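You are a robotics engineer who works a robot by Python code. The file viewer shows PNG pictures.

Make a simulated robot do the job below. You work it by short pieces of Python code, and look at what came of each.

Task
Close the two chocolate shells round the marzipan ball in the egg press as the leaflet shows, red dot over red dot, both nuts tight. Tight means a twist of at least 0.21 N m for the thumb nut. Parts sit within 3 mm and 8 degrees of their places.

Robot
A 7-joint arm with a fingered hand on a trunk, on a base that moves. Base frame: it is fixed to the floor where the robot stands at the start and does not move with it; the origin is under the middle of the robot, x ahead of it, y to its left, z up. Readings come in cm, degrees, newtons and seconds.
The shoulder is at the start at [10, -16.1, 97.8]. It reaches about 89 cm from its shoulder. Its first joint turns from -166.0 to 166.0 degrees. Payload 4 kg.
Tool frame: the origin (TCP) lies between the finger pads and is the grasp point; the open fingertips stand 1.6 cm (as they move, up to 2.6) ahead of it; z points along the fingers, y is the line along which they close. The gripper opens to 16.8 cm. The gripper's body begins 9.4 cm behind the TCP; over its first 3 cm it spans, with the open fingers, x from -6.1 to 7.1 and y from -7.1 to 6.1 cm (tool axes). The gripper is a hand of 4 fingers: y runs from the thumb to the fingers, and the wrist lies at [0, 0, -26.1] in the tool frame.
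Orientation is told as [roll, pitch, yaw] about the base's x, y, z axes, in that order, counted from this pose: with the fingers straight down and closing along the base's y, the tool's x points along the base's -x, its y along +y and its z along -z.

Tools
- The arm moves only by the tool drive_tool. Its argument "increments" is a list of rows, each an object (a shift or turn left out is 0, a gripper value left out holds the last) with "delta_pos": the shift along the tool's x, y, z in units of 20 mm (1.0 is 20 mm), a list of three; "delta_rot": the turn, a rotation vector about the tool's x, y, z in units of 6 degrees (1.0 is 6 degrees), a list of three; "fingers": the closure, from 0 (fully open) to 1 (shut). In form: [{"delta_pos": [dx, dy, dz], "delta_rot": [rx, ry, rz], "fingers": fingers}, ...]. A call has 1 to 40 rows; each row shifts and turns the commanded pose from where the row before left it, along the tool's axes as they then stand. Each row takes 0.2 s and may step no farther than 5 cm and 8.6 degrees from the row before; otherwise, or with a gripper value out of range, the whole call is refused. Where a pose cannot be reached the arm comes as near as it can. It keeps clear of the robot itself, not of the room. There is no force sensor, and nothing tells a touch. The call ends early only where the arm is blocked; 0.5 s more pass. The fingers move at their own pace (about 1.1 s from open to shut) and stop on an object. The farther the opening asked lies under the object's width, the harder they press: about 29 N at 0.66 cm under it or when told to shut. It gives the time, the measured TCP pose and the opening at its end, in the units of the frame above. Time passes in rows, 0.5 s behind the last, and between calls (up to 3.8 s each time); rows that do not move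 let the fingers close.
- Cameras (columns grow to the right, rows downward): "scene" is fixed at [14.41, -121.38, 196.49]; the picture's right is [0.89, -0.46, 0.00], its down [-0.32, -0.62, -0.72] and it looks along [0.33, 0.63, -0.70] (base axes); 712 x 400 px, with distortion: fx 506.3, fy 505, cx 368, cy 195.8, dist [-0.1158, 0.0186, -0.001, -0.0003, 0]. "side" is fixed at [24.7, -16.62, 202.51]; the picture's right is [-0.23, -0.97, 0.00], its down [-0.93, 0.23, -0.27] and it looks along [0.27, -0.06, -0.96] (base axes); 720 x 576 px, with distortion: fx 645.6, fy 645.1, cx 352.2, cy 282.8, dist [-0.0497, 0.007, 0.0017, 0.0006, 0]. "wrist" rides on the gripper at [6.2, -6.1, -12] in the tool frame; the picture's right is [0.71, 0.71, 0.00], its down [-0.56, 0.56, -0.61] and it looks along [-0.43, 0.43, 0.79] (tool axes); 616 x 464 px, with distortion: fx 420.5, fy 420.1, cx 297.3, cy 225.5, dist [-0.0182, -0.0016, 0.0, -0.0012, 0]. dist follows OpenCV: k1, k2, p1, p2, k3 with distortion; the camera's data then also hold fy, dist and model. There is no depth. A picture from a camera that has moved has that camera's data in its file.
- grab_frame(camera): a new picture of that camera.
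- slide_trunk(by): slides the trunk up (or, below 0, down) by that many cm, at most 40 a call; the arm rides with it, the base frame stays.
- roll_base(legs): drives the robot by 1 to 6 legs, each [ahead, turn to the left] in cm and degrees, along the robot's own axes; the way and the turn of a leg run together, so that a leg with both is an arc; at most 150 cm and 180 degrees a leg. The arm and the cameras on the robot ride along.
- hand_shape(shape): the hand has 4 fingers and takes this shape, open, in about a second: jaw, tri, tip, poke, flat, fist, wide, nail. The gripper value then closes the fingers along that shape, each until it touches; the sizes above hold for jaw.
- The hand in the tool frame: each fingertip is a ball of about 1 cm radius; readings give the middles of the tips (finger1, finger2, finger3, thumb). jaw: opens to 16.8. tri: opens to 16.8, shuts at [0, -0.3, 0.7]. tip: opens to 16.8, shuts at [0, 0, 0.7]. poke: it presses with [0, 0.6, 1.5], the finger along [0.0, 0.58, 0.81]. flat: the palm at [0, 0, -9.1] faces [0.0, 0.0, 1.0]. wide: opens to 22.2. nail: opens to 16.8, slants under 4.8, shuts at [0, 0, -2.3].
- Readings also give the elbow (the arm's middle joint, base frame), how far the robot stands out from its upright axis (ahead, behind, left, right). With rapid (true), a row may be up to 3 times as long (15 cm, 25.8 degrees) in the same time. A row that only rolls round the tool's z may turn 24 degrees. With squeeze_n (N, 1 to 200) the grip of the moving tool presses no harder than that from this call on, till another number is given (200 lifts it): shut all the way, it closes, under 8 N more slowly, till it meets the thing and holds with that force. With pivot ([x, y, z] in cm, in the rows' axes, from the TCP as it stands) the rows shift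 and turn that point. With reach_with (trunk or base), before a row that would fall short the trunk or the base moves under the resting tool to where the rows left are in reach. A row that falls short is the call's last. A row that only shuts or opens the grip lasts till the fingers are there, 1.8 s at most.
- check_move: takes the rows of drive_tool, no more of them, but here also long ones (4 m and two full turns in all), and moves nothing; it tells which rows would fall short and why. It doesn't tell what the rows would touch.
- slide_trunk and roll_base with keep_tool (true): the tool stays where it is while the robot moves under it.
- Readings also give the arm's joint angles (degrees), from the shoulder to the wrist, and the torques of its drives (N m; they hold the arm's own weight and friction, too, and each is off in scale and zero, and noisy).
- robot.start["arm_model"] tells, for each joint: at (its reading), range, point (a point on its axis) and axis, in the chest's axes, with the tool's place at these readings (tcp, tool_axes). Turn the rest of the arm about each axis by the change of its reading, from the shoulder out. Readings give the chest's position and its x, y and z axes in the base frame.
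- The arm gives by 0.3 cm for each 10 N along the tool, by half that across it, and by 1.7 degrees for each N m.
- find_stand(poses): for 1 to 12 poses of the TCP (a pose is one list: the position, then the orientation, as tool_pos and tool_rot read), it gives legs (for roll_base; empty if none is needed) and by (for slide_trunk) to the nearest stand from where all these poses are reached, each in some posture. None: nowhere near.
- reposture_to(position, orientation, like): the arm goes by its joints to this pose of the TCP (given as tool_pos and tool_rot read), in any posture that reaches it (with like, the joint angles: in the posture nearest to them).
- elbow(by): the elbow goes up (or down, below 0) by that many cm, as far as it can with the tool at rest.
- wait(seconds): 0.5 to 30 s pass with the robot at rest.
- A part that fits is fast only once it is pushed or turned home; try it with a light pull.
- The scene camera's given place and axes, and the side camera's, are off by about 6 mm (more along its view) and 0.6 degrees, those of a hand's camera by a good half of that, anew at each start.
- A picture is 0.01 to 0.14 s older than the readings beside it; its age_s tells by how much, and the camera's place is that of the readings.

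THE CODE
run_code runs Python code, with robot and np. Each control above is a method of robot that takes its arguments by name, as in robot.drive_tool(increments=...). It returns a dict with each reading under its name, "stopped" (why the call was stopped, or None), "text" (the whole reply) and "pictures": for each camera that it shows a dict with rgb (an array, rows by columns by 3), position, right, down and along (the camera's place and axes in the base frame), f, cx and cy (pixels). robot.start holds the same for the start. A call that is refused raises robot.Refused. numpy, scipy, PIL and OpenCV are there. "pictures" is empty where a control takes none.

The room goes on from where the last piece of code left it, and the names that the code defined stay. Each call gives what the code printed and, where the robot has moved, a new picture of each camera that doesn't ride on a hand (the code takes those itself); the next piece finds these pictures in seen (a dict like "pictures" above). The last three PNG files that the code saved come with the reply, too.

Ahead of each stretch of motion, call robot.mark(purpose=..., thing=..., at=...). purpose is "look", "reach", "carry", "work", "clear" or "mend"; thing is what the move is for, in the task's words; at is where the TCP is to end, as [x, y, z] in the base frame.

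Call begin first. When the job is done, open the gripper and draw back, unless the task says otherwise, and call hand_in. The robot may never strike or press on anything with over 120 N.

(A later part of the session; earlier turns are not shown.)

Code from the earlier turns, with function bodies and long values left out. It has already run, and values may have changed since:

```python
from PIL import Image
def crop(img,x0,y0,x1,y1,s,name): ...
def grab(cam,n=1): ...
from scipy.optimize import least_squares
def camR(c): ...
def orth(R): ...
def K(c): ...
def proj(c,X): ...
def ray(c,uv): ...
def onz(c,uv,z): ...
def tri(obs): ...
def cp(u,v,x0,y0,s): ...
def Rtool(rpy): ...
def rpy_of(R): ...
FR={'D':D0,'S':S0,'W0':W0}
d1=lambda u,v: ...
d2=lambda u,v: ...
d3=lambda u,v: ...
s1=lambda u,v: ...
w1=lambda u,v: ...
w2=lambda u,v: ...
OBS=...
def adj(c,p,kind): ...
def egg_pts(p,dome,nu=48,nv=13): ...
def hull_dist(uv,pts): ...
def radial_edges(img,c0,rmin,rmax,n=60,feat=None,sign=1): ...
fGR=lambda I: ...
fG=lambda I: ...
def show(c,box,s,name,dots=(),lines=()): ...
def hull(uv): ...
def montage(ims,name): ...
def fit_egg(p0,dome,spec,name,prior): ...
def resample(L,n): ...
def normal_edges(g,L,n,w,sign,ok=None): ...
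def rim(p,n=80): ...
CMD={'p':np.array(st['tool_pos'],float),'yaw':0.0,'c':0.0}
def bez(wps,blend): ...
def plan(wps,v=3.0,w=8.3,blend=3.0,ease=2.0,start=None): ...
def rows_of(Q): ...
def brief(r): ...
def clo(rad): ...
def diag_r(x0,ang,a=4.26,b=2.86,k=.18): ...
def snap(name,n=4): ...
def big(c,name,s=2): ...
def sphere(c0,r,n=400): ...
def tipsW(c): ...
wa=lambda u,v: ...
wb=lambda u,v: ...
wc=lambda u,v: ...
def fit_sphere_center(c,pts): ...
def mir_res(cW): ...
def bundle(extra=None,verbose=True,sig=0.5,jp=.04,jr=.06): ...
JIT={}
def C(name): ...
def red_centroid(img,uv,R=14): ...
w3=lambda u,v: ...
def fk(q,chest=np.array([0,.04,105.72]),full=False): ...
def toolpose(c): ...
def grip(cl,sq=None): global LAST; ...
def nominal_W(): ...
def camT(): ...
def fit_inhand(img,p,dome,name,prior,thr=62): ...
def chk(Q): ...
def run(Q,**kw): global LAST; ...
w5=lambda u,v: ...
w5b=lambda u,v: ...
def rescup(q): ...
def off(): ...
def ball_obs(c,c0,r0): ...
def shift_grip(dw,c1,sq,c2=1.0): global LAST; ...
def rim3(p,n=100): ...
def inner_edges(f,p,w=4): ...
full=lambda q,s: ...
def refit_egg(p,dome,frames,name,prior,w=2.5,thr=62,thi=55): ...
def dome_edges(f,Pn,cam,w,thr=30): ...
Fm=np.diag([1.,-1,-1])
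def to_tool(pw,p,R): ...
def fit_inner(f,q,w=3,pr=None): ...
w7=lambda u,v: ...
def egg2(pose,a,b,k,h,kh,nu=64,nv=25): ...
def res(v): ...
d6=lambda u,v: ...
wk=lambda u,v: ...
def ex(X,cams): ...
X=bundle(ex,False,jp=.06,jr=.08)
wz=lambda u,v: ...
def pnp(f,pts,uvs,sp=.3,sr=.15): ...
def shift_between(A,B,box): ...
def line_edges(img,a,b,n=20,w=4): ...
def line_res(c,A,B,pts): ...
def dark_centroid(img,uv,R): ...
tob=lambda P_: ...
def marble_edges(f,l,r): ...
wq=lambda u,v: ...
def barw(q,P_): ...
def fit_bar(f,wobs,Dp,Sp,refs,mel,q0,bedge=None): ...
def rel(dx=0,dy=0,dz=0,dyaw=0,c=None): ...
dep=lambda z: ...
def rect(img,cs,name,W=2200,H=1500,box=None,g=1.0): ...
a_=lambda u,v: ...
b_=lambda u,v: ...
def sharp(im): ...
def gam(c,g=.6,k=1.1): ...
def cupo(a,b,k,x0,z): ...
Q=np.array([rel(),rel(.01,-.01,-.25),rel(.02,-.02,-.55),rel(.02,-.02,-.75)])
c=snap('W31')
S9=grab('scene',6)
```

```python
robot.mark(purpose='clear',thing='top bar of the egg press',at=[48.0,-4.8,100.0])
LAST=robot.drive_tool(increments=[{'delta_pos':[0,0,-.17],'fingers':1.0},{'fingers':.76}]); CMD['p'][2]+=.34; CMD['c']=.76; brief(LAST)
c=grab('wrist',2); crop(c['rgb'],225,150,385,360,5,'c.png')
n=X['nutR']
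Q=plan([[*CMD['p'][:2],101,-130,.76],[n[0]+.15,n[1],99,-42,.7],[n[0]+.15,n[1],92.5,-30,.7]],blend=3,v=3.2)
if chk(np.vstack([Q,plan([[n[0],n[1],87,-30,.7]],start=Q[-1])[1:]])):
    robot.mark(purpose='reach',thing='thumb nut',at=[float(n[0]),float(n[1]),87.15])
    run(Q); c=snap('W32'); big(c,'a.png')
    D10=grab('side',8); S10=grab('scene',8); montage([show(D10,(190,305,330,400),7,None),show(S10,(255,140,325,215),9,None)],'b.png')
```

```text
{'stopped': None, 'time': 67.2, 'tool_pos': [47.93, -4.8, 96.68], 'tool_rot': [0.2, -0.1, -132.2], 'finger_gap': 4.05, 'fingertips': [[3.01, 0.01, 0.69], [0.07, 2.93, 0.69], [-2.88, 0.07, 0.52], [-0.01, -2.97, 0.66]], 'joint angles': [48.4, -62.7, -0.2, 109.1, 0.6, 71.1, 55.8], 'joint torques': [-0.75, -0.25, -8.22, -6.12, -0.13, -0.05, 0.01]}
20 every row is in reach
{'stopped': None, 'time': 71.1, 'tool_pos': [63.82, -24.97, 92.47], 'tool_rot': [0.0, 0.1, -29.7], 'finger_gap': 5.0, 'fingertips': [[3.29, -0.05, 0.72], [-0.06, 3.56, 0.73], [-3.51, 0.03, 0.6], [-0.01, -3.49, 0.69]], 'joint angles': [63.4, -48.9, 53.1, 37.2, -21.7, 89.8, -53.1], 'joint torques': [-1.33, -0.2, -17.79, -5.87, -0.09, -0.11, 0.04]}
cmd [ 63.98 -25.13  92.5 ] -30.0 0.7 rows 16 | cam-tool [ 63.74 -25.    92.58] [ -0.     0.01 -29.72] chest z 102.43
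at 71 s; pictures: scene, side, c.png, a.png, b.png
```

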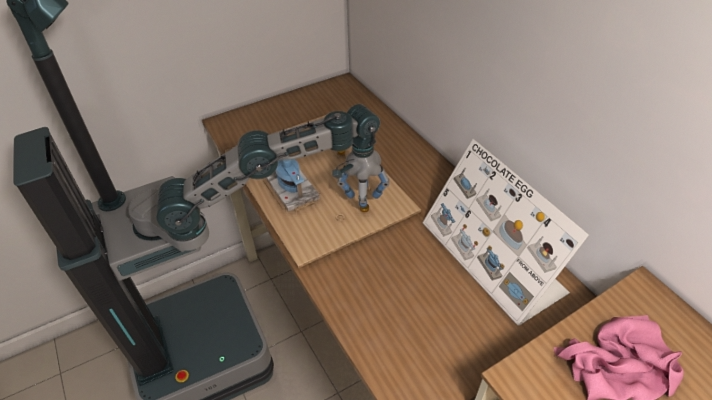

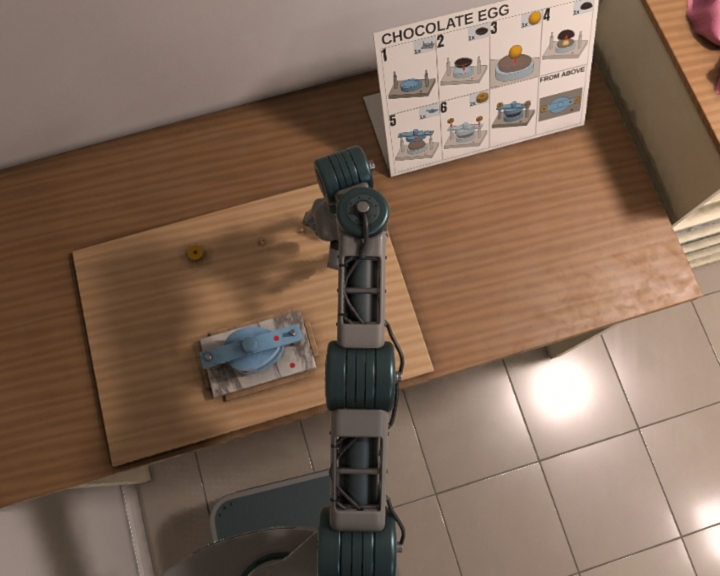

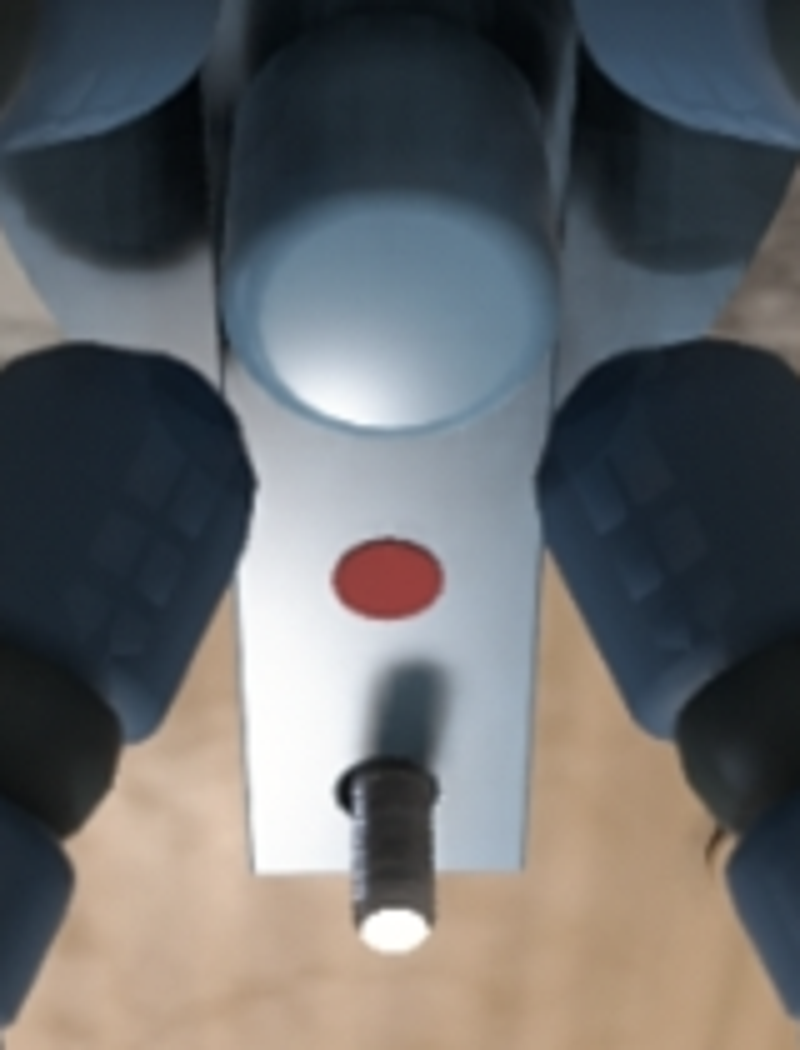

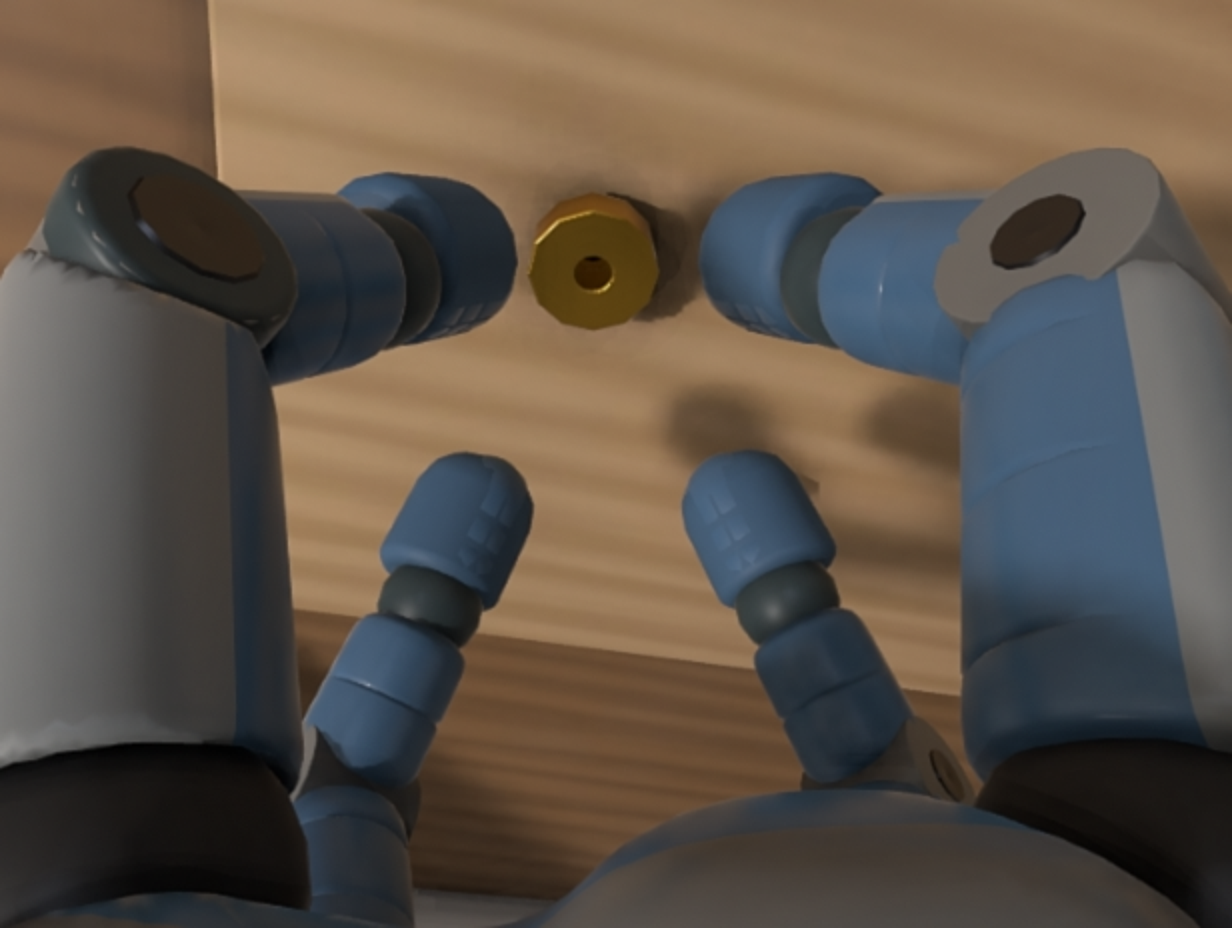

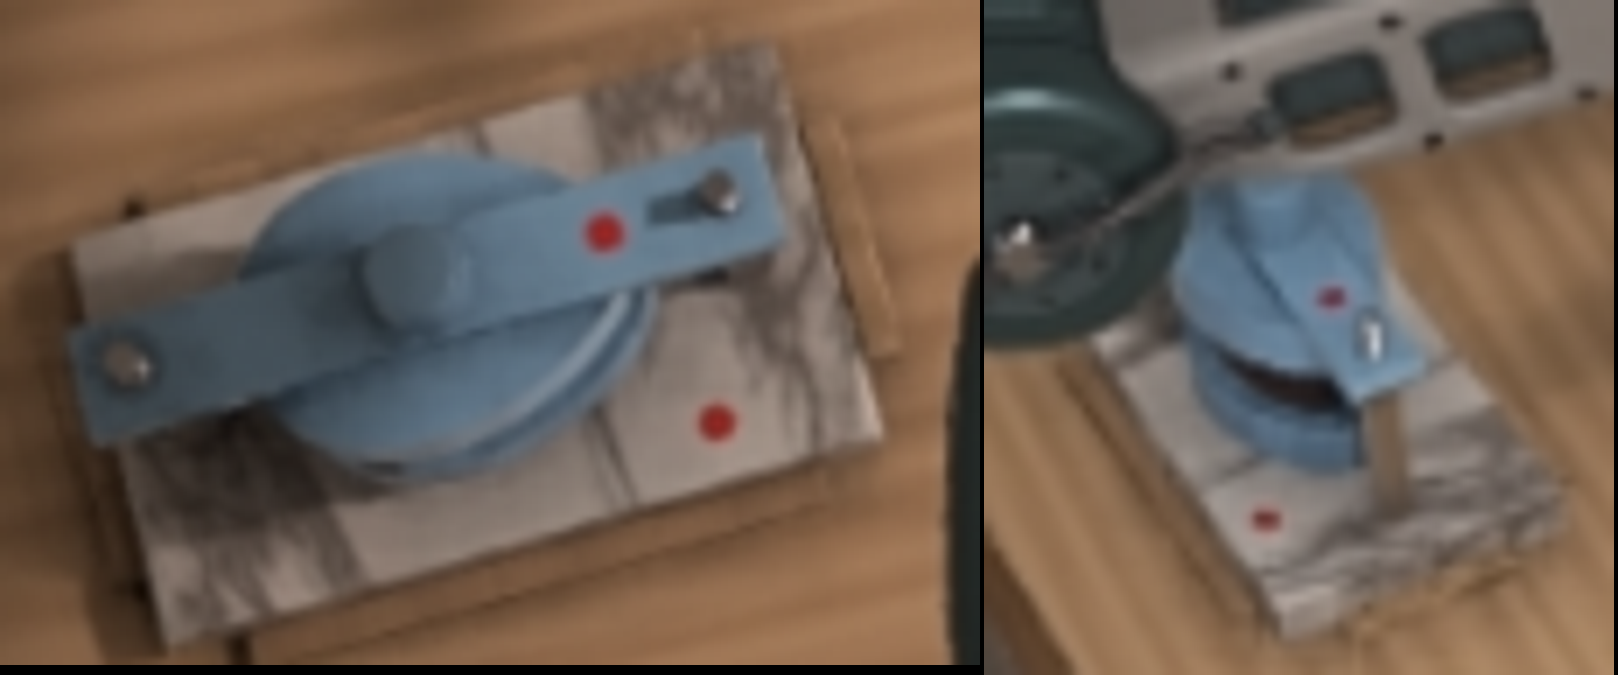

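```python
def nut_pts(p,top_only=False):
    cx,cy,zt,R,h,ph=p; a=np.radians(ph+30*np.arange(12)); ring=np.stack([cx+R*np.cos(a),cy+R*np.sin(a)],1)
    T=np.c_[ring,np.full(12,zt-.06)]; B=np.c_[ring,np.full(12,zt-h+.06)]
    return T if top_only else np.vstack([T,B])
fY=lambda I:(I[...,0]+I[...,1]-2*I[...,2])/(I.sum(2)+10)*100
def nut_edges(f,cam,p,w=4): return normal_edges(fY(FR[f]['rgb'].astype(float)),hull(proj(cam,nut_pts(p))),70,w,-1,lambda i,o:i>o+25)
OBS['nutR']['W32']=w2(593.5,273.5)
X=bundle(ex,False,jp=.08,jr=.12); print({k:X[k] for k in('postR','postL','nutR','nutL','bNR')},JIT['W32'])
pn=np.r_[X['nutR'],1.55,1.7,15]; fs=['W32','W11','W0']
for w in(4,2.5):
    E={f:nut_edges(f,C(f),pn,w) for f in fs}
    pn=least_squares(lambda p:np.r_[np.concatenate([hull_dist(proj(C(f),nut_pts(p)),E[f]) for f in fs])/.5,(p[:3]-X['nutR'])/.03],pn,loss='soft_l1',x_scale=[1,1,1,1,1,20]).x
print(pn)
ims=[]
for f in fs:
    u=proj(C(f),X['nutR'])[0].astype(int); R=45 if f=='W32' else 25
    ims.append(show(FR[f],(u[0]-R,u[1]-R,u[0]+R,u[1]+R),600//(2*R),None,[E[f]],[hull(proj(C(f),nut_pts(pn))),hull(proj(C(f),nut_pts(pn,True)))]))
montage(ims,'a.png')
```

```text
{'D': array([-0.11, -0.1 , -0.28,  0.07, -0.23, -0.15]), 'S': array([-0.05, -0.14,  0.19,  0.06, -0.15, -0.78]), 'W': array([-0.2 ,  0.1 ,  0.4 ,  0.16,  0.12, -0.17])} [0.03 0.16 0.2  0.13 0.11 0.1 ]
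mir [-0.22 -0.95 -0.42 -0.48 -0.4  -0.69 -0.56  0.22 -0.22 -1.06  1.02 -0.12  0.73  0.33]
{'postR': array([ 48.25, -12.35,  96.3 ]), 'postL': array([47.5 ,  2.27, 96.28]), 'nutR': array([ 63.88, -25.15,  86.85]), 'nutL': array([69.65,  2.81, 86.86]), 'bNR': array([ 37.59, -35.33,  85.03])} [ 0.04 -0.04 -0.01 -0.03 -0.03 -0.01]
[ 63.93 -25.14  86.91   1.42   1.41  14.38]
at 71 s; pictures: a.png
```

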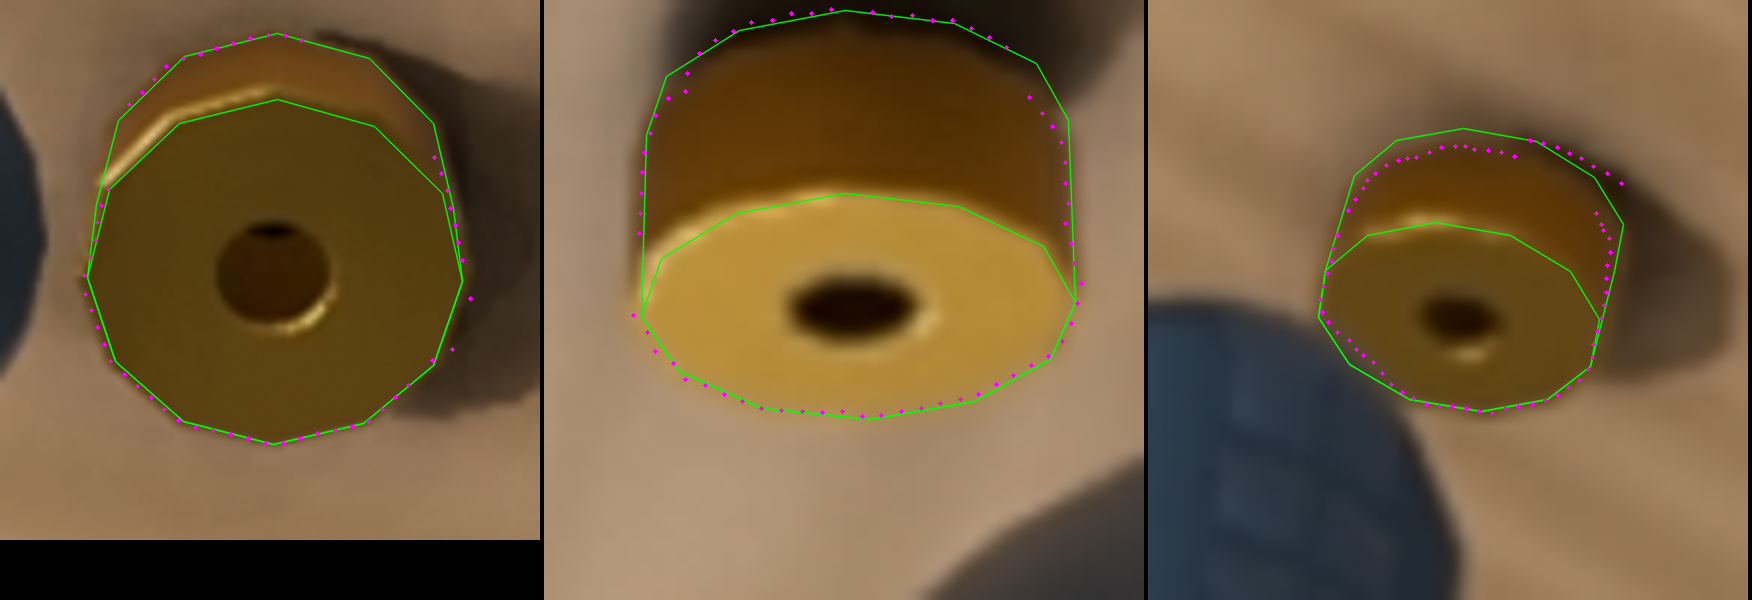

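```python
o=off(); tgt=np.r_[X['nutR'][:2],87.1,-30,.7]; print(o); o[:2]*=.7
run(plan([tgt+o+[0,0,2.5,0,0],tgt+o],v=1.3,blend=1.5,ease=2.5)); c=snap('W33'); big(c,'a.png')
def fit_nut_tool(img,p0,w=5,free_z=True,name=None,mask=None):
    cT=camT(); FR['tmp']={'rgb':img}; p=np.array(p0,float)
    for ww in(w,2.5):
        L=hull(proj(cT,nut_pts(p)@Fm)); E=normal_edges(fY(img.astype(float)),L,80,ww,-1,lambda i,o:i>o+25)
        if mask: E=E[mask(E)]
        p=least_squares(lambda q:np.r_[hull_dist(proj(cT,nut_pts(q)@Fm),E)/.5,(q[3]-1.43)/.01,(q[4]-1.41)/.03,(q[2]-p0[2])/(.3 if free_z else .02)],p,loss='soft_l1',x_scale=[1,1,1,1,1,20]).x
    del FR['tmp']
    if name: show({'rgb':img},(230,120,380,270),6,name,[E],[hull(proj(cT,nut_pts(p)@Fm)),hull(proj(cT,nut_pts(p,True)@Fm))])
    return p
print(fit_nut_tool(c['rgb'],[0,0,-.25,1.43,1.41,15],7,name='b.png'))
```

```text
[ 0.24 -0.13 -0.08 -0.28  0.  ]
{'stopped': None, 'time': 72.8, 'tool_pos': [64.0, -25.1, 87.15], 'tool_rot': [0.0, 0.2, -29.8], 'finger_gap': 5.0, 'fingertips': [[3.29, -0.05, 0.72], [-0.06, 3.56, 0.73], [-3.51, 0.03, 0.6], [-0.01, -3.49, 0.69]], 'joint angles': [71.1, -57.8, 65.9, 24.4, -23.7, 89.8, -49.9], 'joint torques': [-0.42, -0.33, -19.24, -6.06, -0.15, -0.07, 0.01]}
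cmd [ 64.05 -25.24  87.02] -30.28 0.7 rows 7 | cam-tool [ 64.09 -25.04  87.11] [ -0.03   0.06 -29.82] chest z 102.43
[-0.01  0.11 -0.26  1.43  1.32 16.72]
at 73 s; pictures: scene, side, a.png, b.png
```

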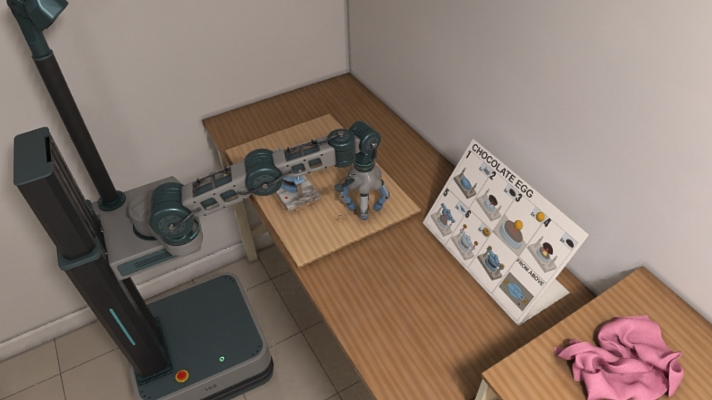

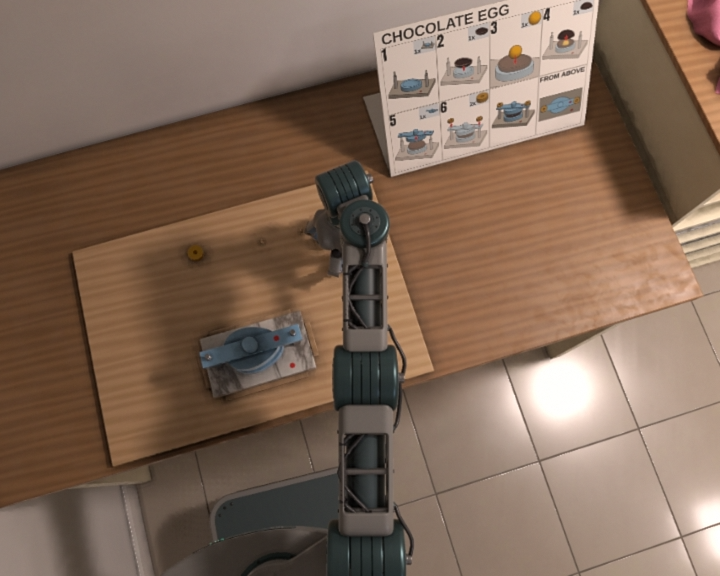

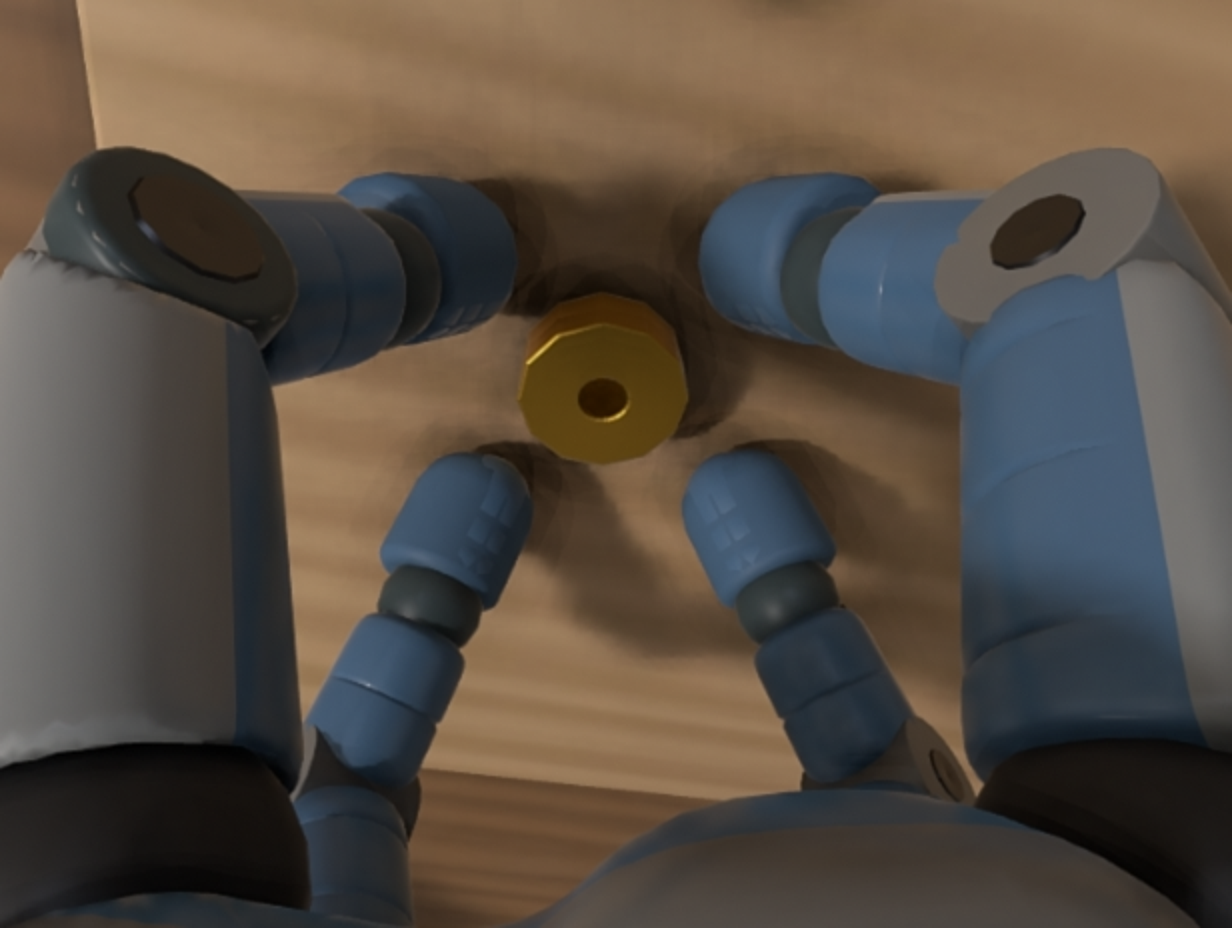

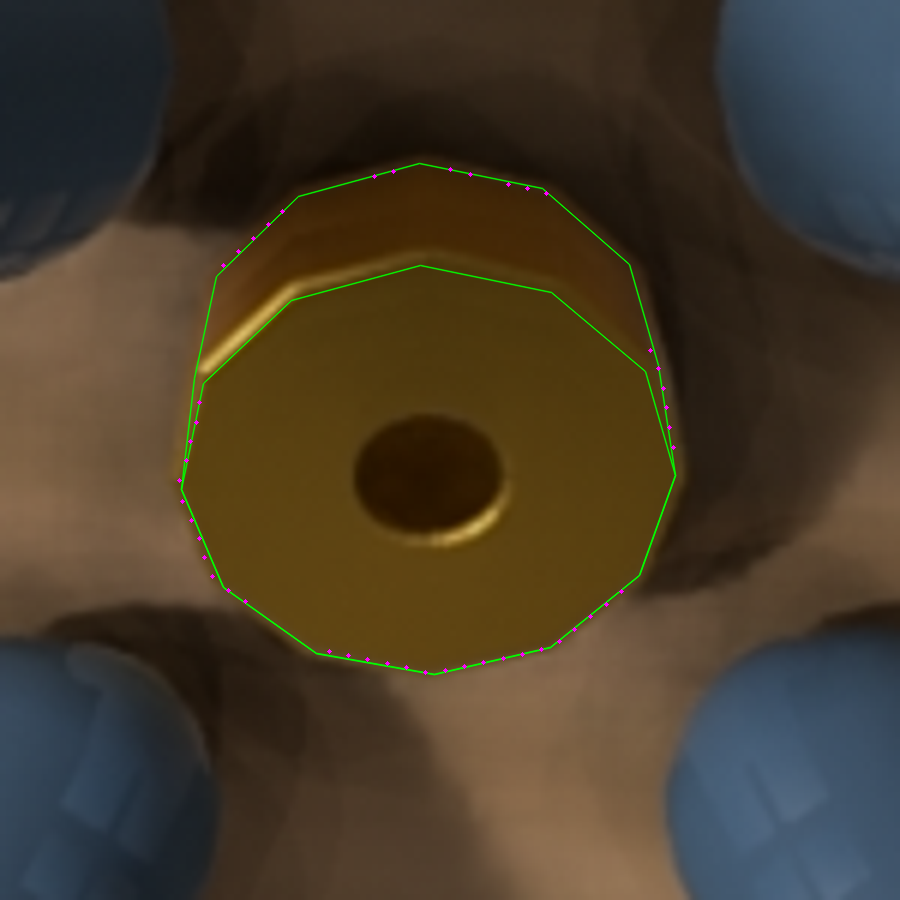

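```python
print(CMD)
print(LAST['text'] if 'text' in LAST else LAST.keys())
c=snap('Wn0')
big(FR['Wn0'],'a.png')
```

```text
{'p': array([ 64.05, -25.24,  87.02]), 'yaw': np.float64(-30.27671555537583), 'c': np.float64(0.7)}
time: 72.8
tool_pos: [64.0, -25.1, 87.15]
tool_rot: [0.0, 0.2, -29.8]
finger_gap: 5.0
shape: jaw
fingertips: [[3.29, -0.05, 0.72], [-0.06, 3.56, 0.73], [-3.51, 0.03, 0.6], [-0.01, -3.49, 0.69]]
joint angles: [71.1, -57.8, 65.9, 24.4, -23.7, 89.8, -49.9]
joint torques: [-0.42, -0.33, -19.24, -6.06, -0.15, -0.07, 0.01]
elbow: [36.29, -21.54, 109.62]
joints allow a turn about the tool's z of: [320.0, -170.0]
trunk travel left (down, up): [-50.9, 8.1]
robot x, y, heading: [-0.02, 0.17, -0.1]
stands out: [71.6, 25.5, 26.7, 32.6]
chest position: [-0.08, -0.09, 102.43]
chest axes: [[1.0, 0.0, -0.0002], [0.0, 1.0, 0.0001], [0.0002, -0.0001, 1.0]]
at 73 s; pictures: a.png
```

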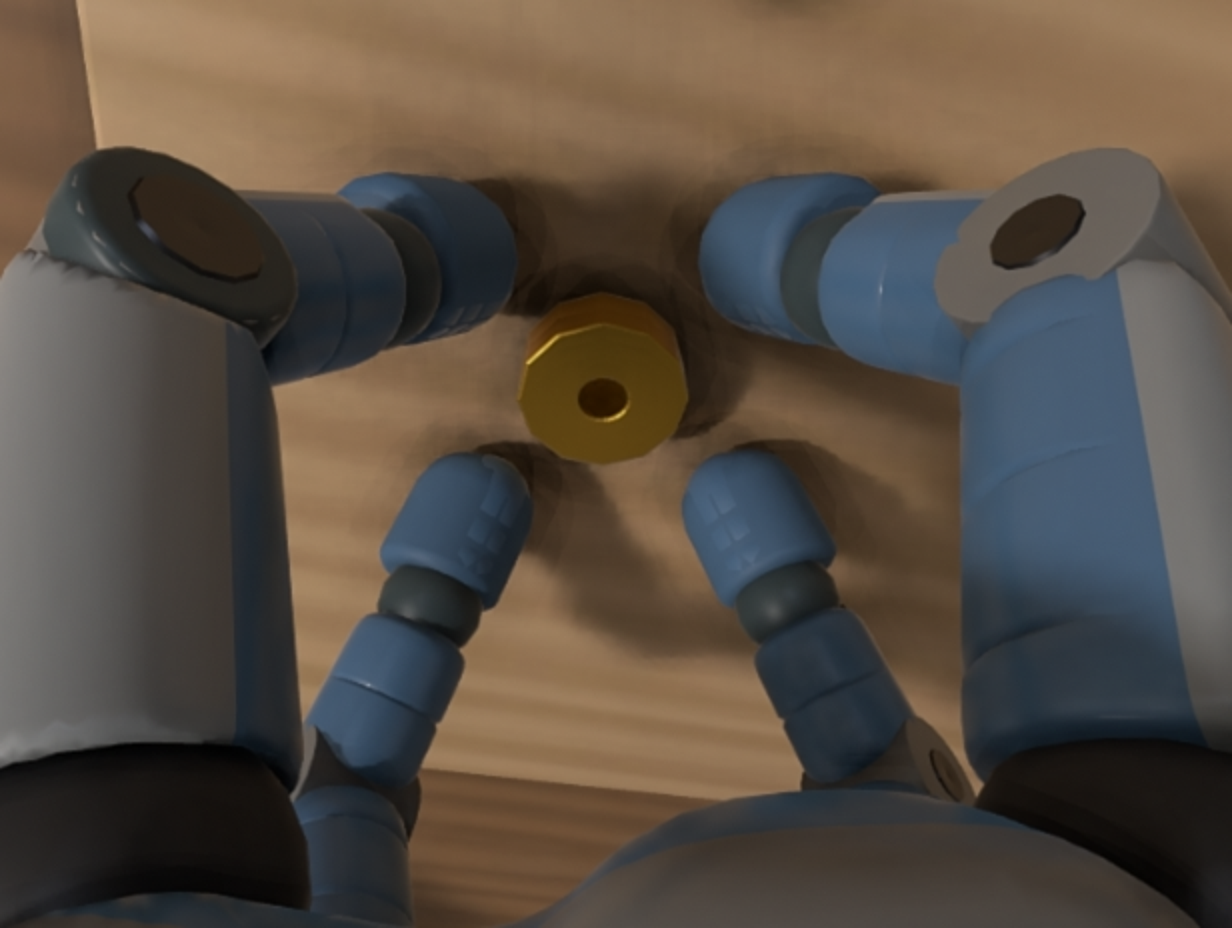

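```python
robot.mark(purpose='reach',thing='thumb nut',at=[64.0,-25.1,87.1])
grip(1.0,8)
c=snap('Wn1'); big(c,'a.png')
print(off())
```

```text
{'stopped': None, 'time': 74.1, 'tool_pos': [63.98, -25.12, 87.16], 'tool_rot': [0.0, 0.2, -29.8], 'finger_gap': 2.5, 'fingertips': [[2.14, -0.04, 0.68], [-0.01, 2.09, 0.67], [-2.35, 0.0, 0.56], [-0.1, -2.3, 0.59]], 'joint angles': [71.1, -57.7, 65.9, 24.5, -23.7, 89.8, -49.9], 'joint torques': [-0.39, -0.53, -18.77, -6.54, -0.13, -0.03, 0.02]}
[-0.02 -0.18 -0.09 -0.45  0.  ]
at 74 s; pictures: scene, side, a.png
```

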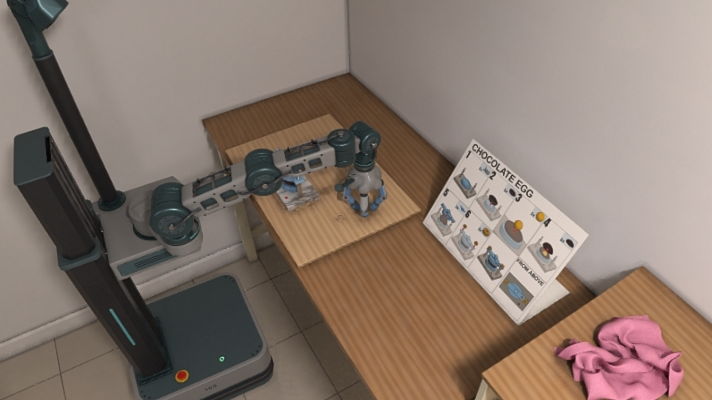

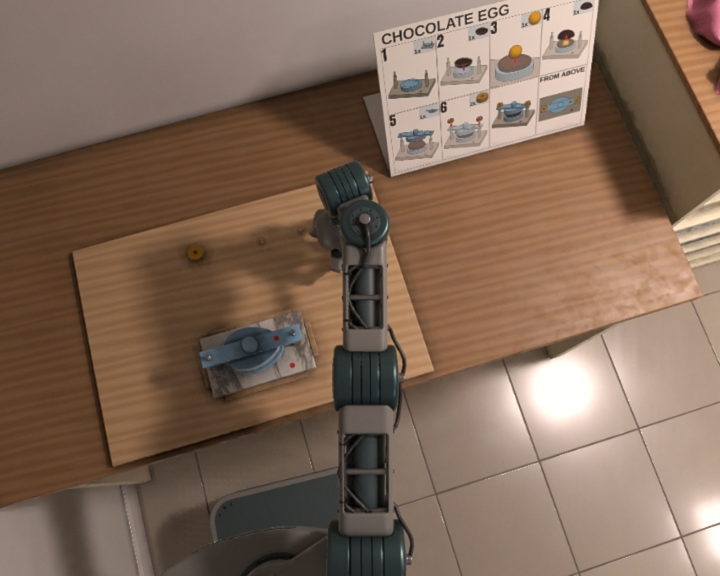

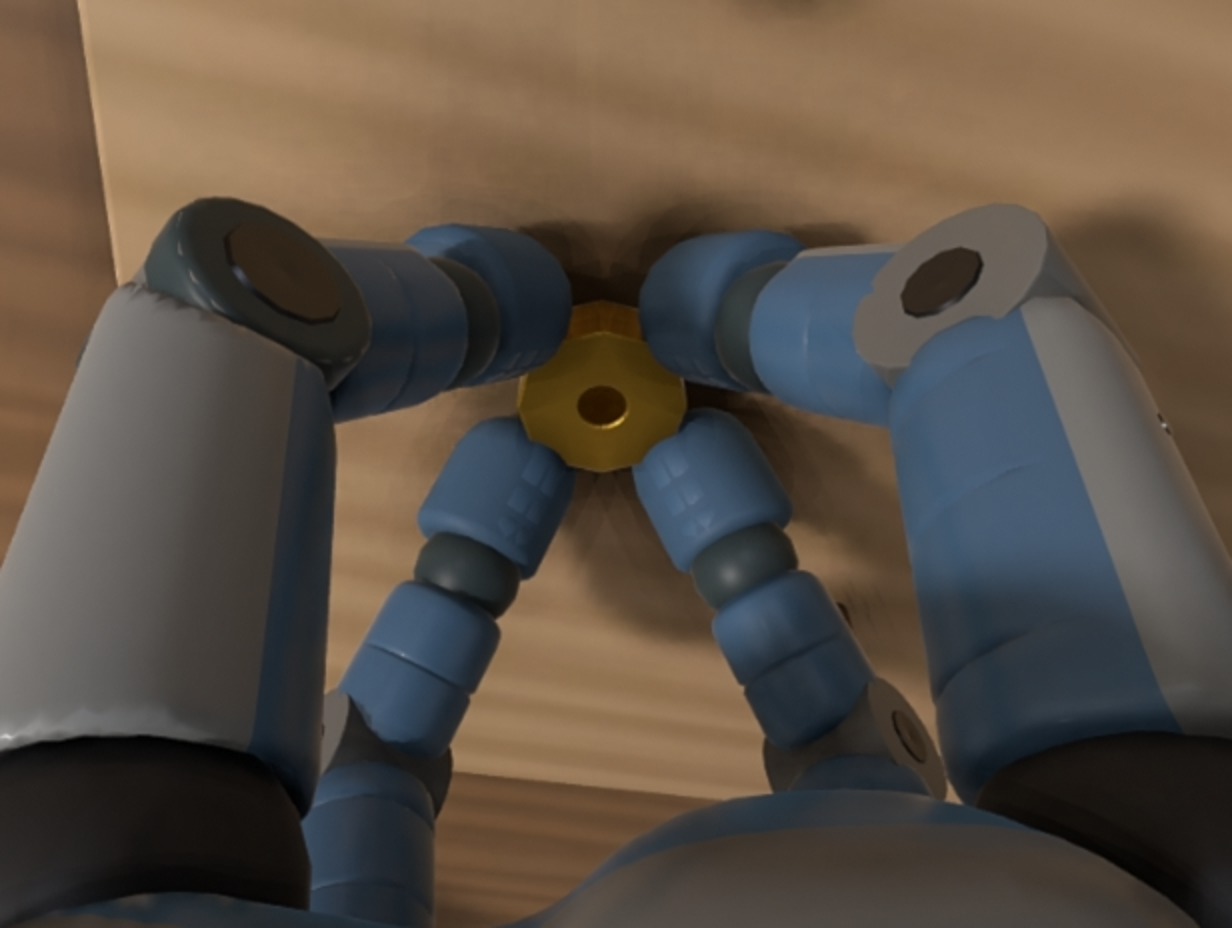

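```python
print(Fm)
a=FR['Wn0']['rgb'][130:250,245:360]; b=FR['Wn1']['rgb'][130:250,245:360]
im=np.hstack([a,b]); im=(255*(im/255.)**.6).astype(np.uint8)
Image.fromarray(im).resize((im.shape[1]*7,im.shape[0]*7),Image.BICUBIC).save('a.png')
print(fit_nut_tool(FR['Wn0']['rgb'],[0,0,-.26,1.43,1.41,15]))
```

```text
[[ 1.  0.  0.]
 [ 0. -1.  0.]
 [ 0.  0. -1.]]
[-0.02  0.1  -0.27  1.43  1.34 17.37]
at 74 s; pictures: a.png
```

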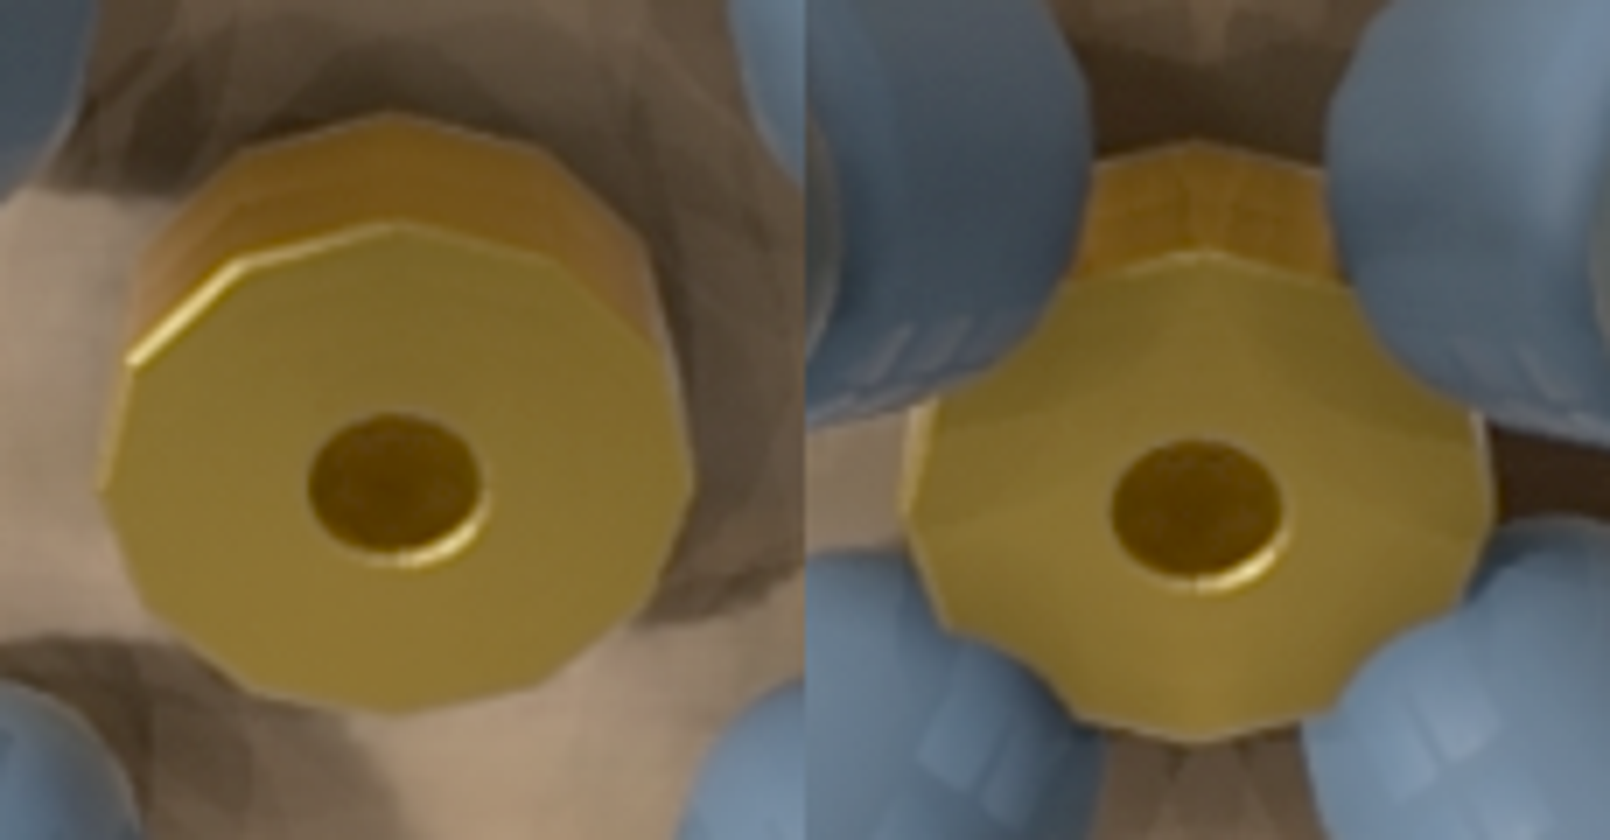

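```python
y0=CMD['yaw']
Q=plan([[64.05,-25.24,90.5,y0,1],[59.5,-21.5,100.2,y0+48,1],[48.35,-12.5,100.8,72,1]],v=2.6,blend=2.5)
print(np.round(Q,1))
if chk(Q):
    robot.mark(purpose='carry',thing='thumb nut',at=[48.3,-12.4,100.8])
    run(Q)
    c=snap('Wn2'); big(c,'a.png')
```

```text
[[ 64.  -25.2  87.  -30.3   1. ]
 [ 64.  -25.2  87.6 -30.3   1. ]
 [ 64.  -25.2  89.5 -29.3   1. ]
 [ 63.4 -24.7  91.8 -23.2   1. ]
 [ 62.6 -24.1  93.5 -15.3   1. ]
 [ 61.9 -23.5  95.1  -7.4   1. ]
 [ 61.1 -22.8  96.7   0.6   1. ]
 [ 60.4 -22.2  98.3   8.5   1. ]
 [ 59.4 -21.4  99.6  16.5   1. ]
 [ 58.1 -20.4 100.2  24.4   1. ]
 [ 56.5 -19.1 100.4  32.3   1. ]
 [ 54.9 -17.8 100.4  40.3   1. ]
 [ 53.2 -16.4 100.5  48.2   1. ]
 [ 51.6 -15.1 100.6  56.1   1. ]
 [ 50.  -13.8 100.7  64.1   1. ]
 [ 48.8 -12.8 100.8  70.    1. ]
 [ 48.4 -12.5 100.8  72.    1. ]]
16 every row is in reach
{'stopped': None, 'time': 77.9, 'tool_pos': [48.28, -12.64, 100.94], 'tool_rot': [-0.2, 0.2, 72.6], 'finger_gap': 2.44, 'fingertips': [[2.14, -0.04, 0.68], [-0.01, 2.09, 0.67], [-2.35, 0.0, 0.56], [-0.1, -2.3, 0.59]], 'joint angles': [82.3, -77.6, 29.4, 60.4, -71.5, 90.1, -95.8], 'joint torques': [-1.2, 0.09, -14.19, -5.34, -0.02, -0.13, -0.02]}
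cmd [ 48.35 -12.5  100.8 ] 72.0 1.0 rows 16 | cam-tool [ 48.35 -12.66 100.86] [-0.17 -0.03 72.66] chest z 102.38
at 78 s; pictures: scene, side, a.png
```

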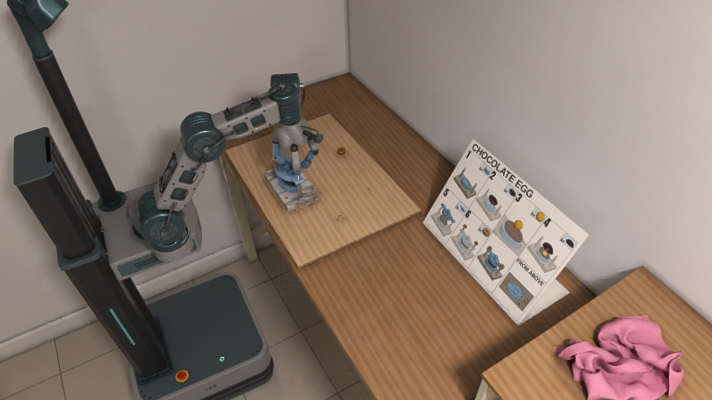

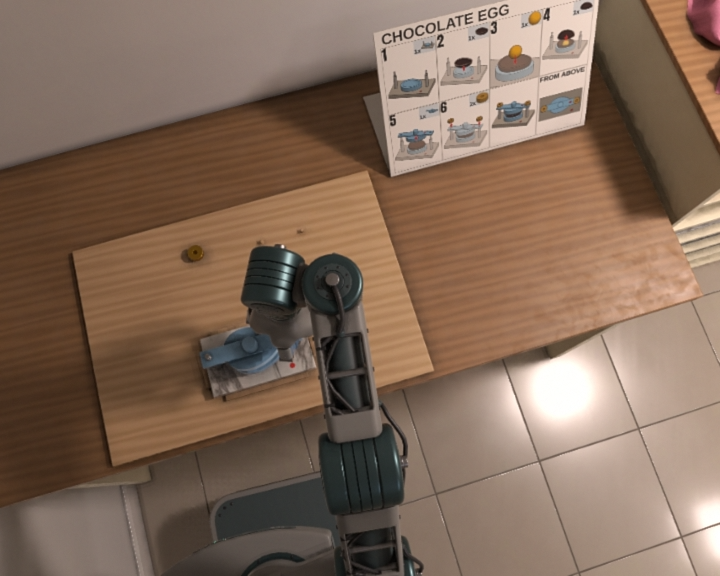

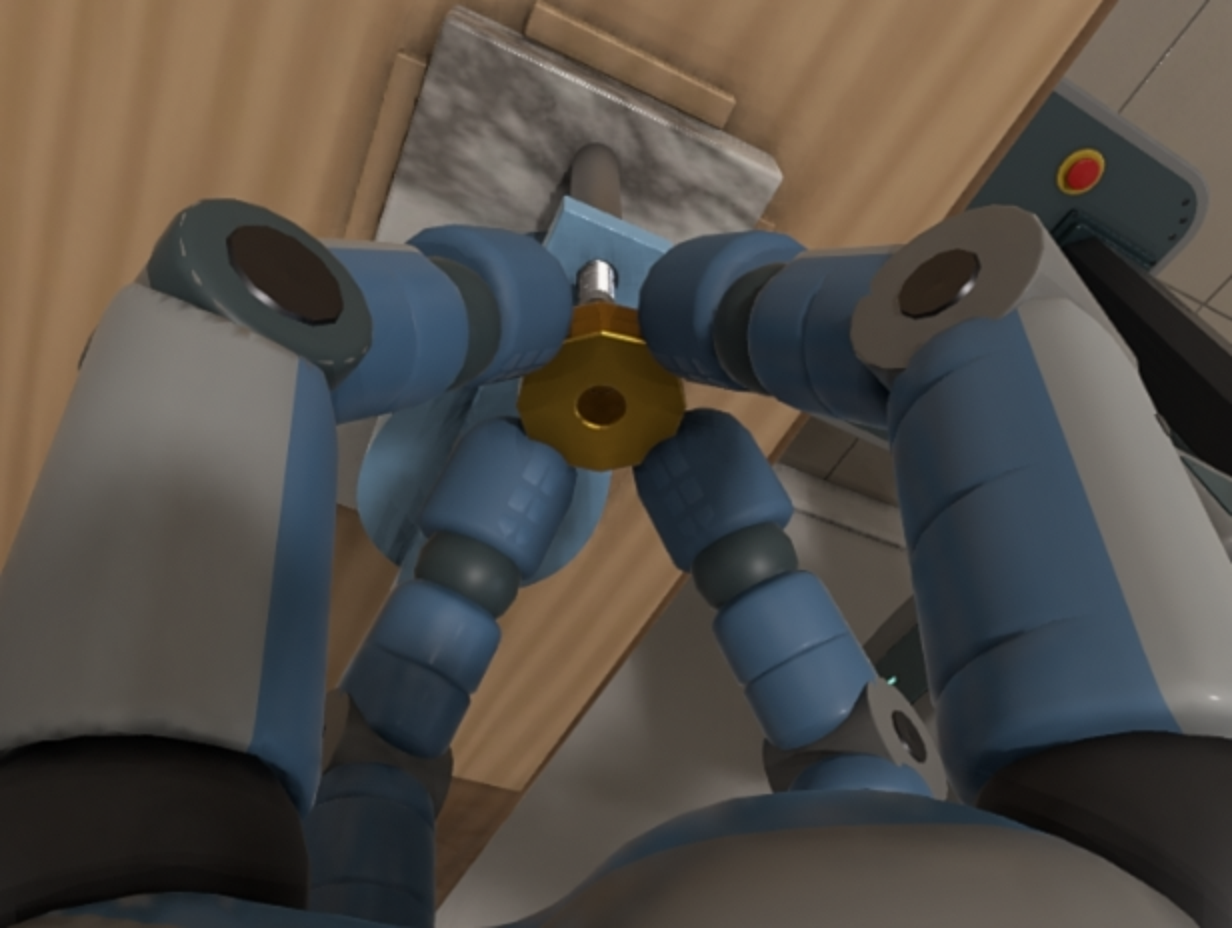

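```python
print(LAST['text'])
c=snap('Wn2',8)
Cw=C('Wn2')
def circ(p,r,n=40):
    a=np.linspace(0,2*np.pi,n); return np.array(p)+np.c_[r*np.cos(a),r*np.sin(a),0*a]
P=X['postR']
g={'rgb':(255*(c['rgb']/255.)**.75).astype(np.uint8)}
im1=show(g,(270,110,330,180),14,None)
im2=show(g,(270,110,330,180),14,None,[],[proj(Cw,circ(P,.3)),proj(Cw,circ(P-[0,0,.1],.39)),proj(Cw,circ([P[0],P[1],94.75],.39))])
Image.fromarray(np.hstack([im1,im2])).save('a.png'); print(P,proj(Cw,P))
```

```text
time: 77.9
tool_pos: [48.28, -12.64, 100.94]
tool_rot: [-0.2, 0.2, 72.6]
finger_gap: 2.44
shape: jaw
fingertips: [[2.14, -0.04, 0.68], [-0.01, 2.09, 0.67], [-2.35, 0.0, 0.56], [-0.1, -2.3, 0.59]]
joint angles: [82.3, -77.6, 29.4, 60.4, -71.5, 90.1, -95.8]
joint torques: [-1.2, 0.09, -14.19, -5.34, -0.02, -0.13, -0.02]
elbow: [24.42, -17.98, 123.61]
joints allow a turn about the tool's z of: [360.0, -80.0]
trunk travel left (down, up): [-50.9, 8.1]
robot x, y, heading: [-0.02, 0.17, -0.1]
stands out: [55.4, 25.5, 26.7, 26.7]
chest position: [-0.0, -0.03, 102.38]
chest axes: [[1.0, 0.0, -0.0001], [0.0, 1.0, 0.0001], [0.0001, -0.0001, 1.0]]
[ 48.25 -12.35  96.3 ] [[300.93 151.86]]
at 78 s; pictures: a.png
```

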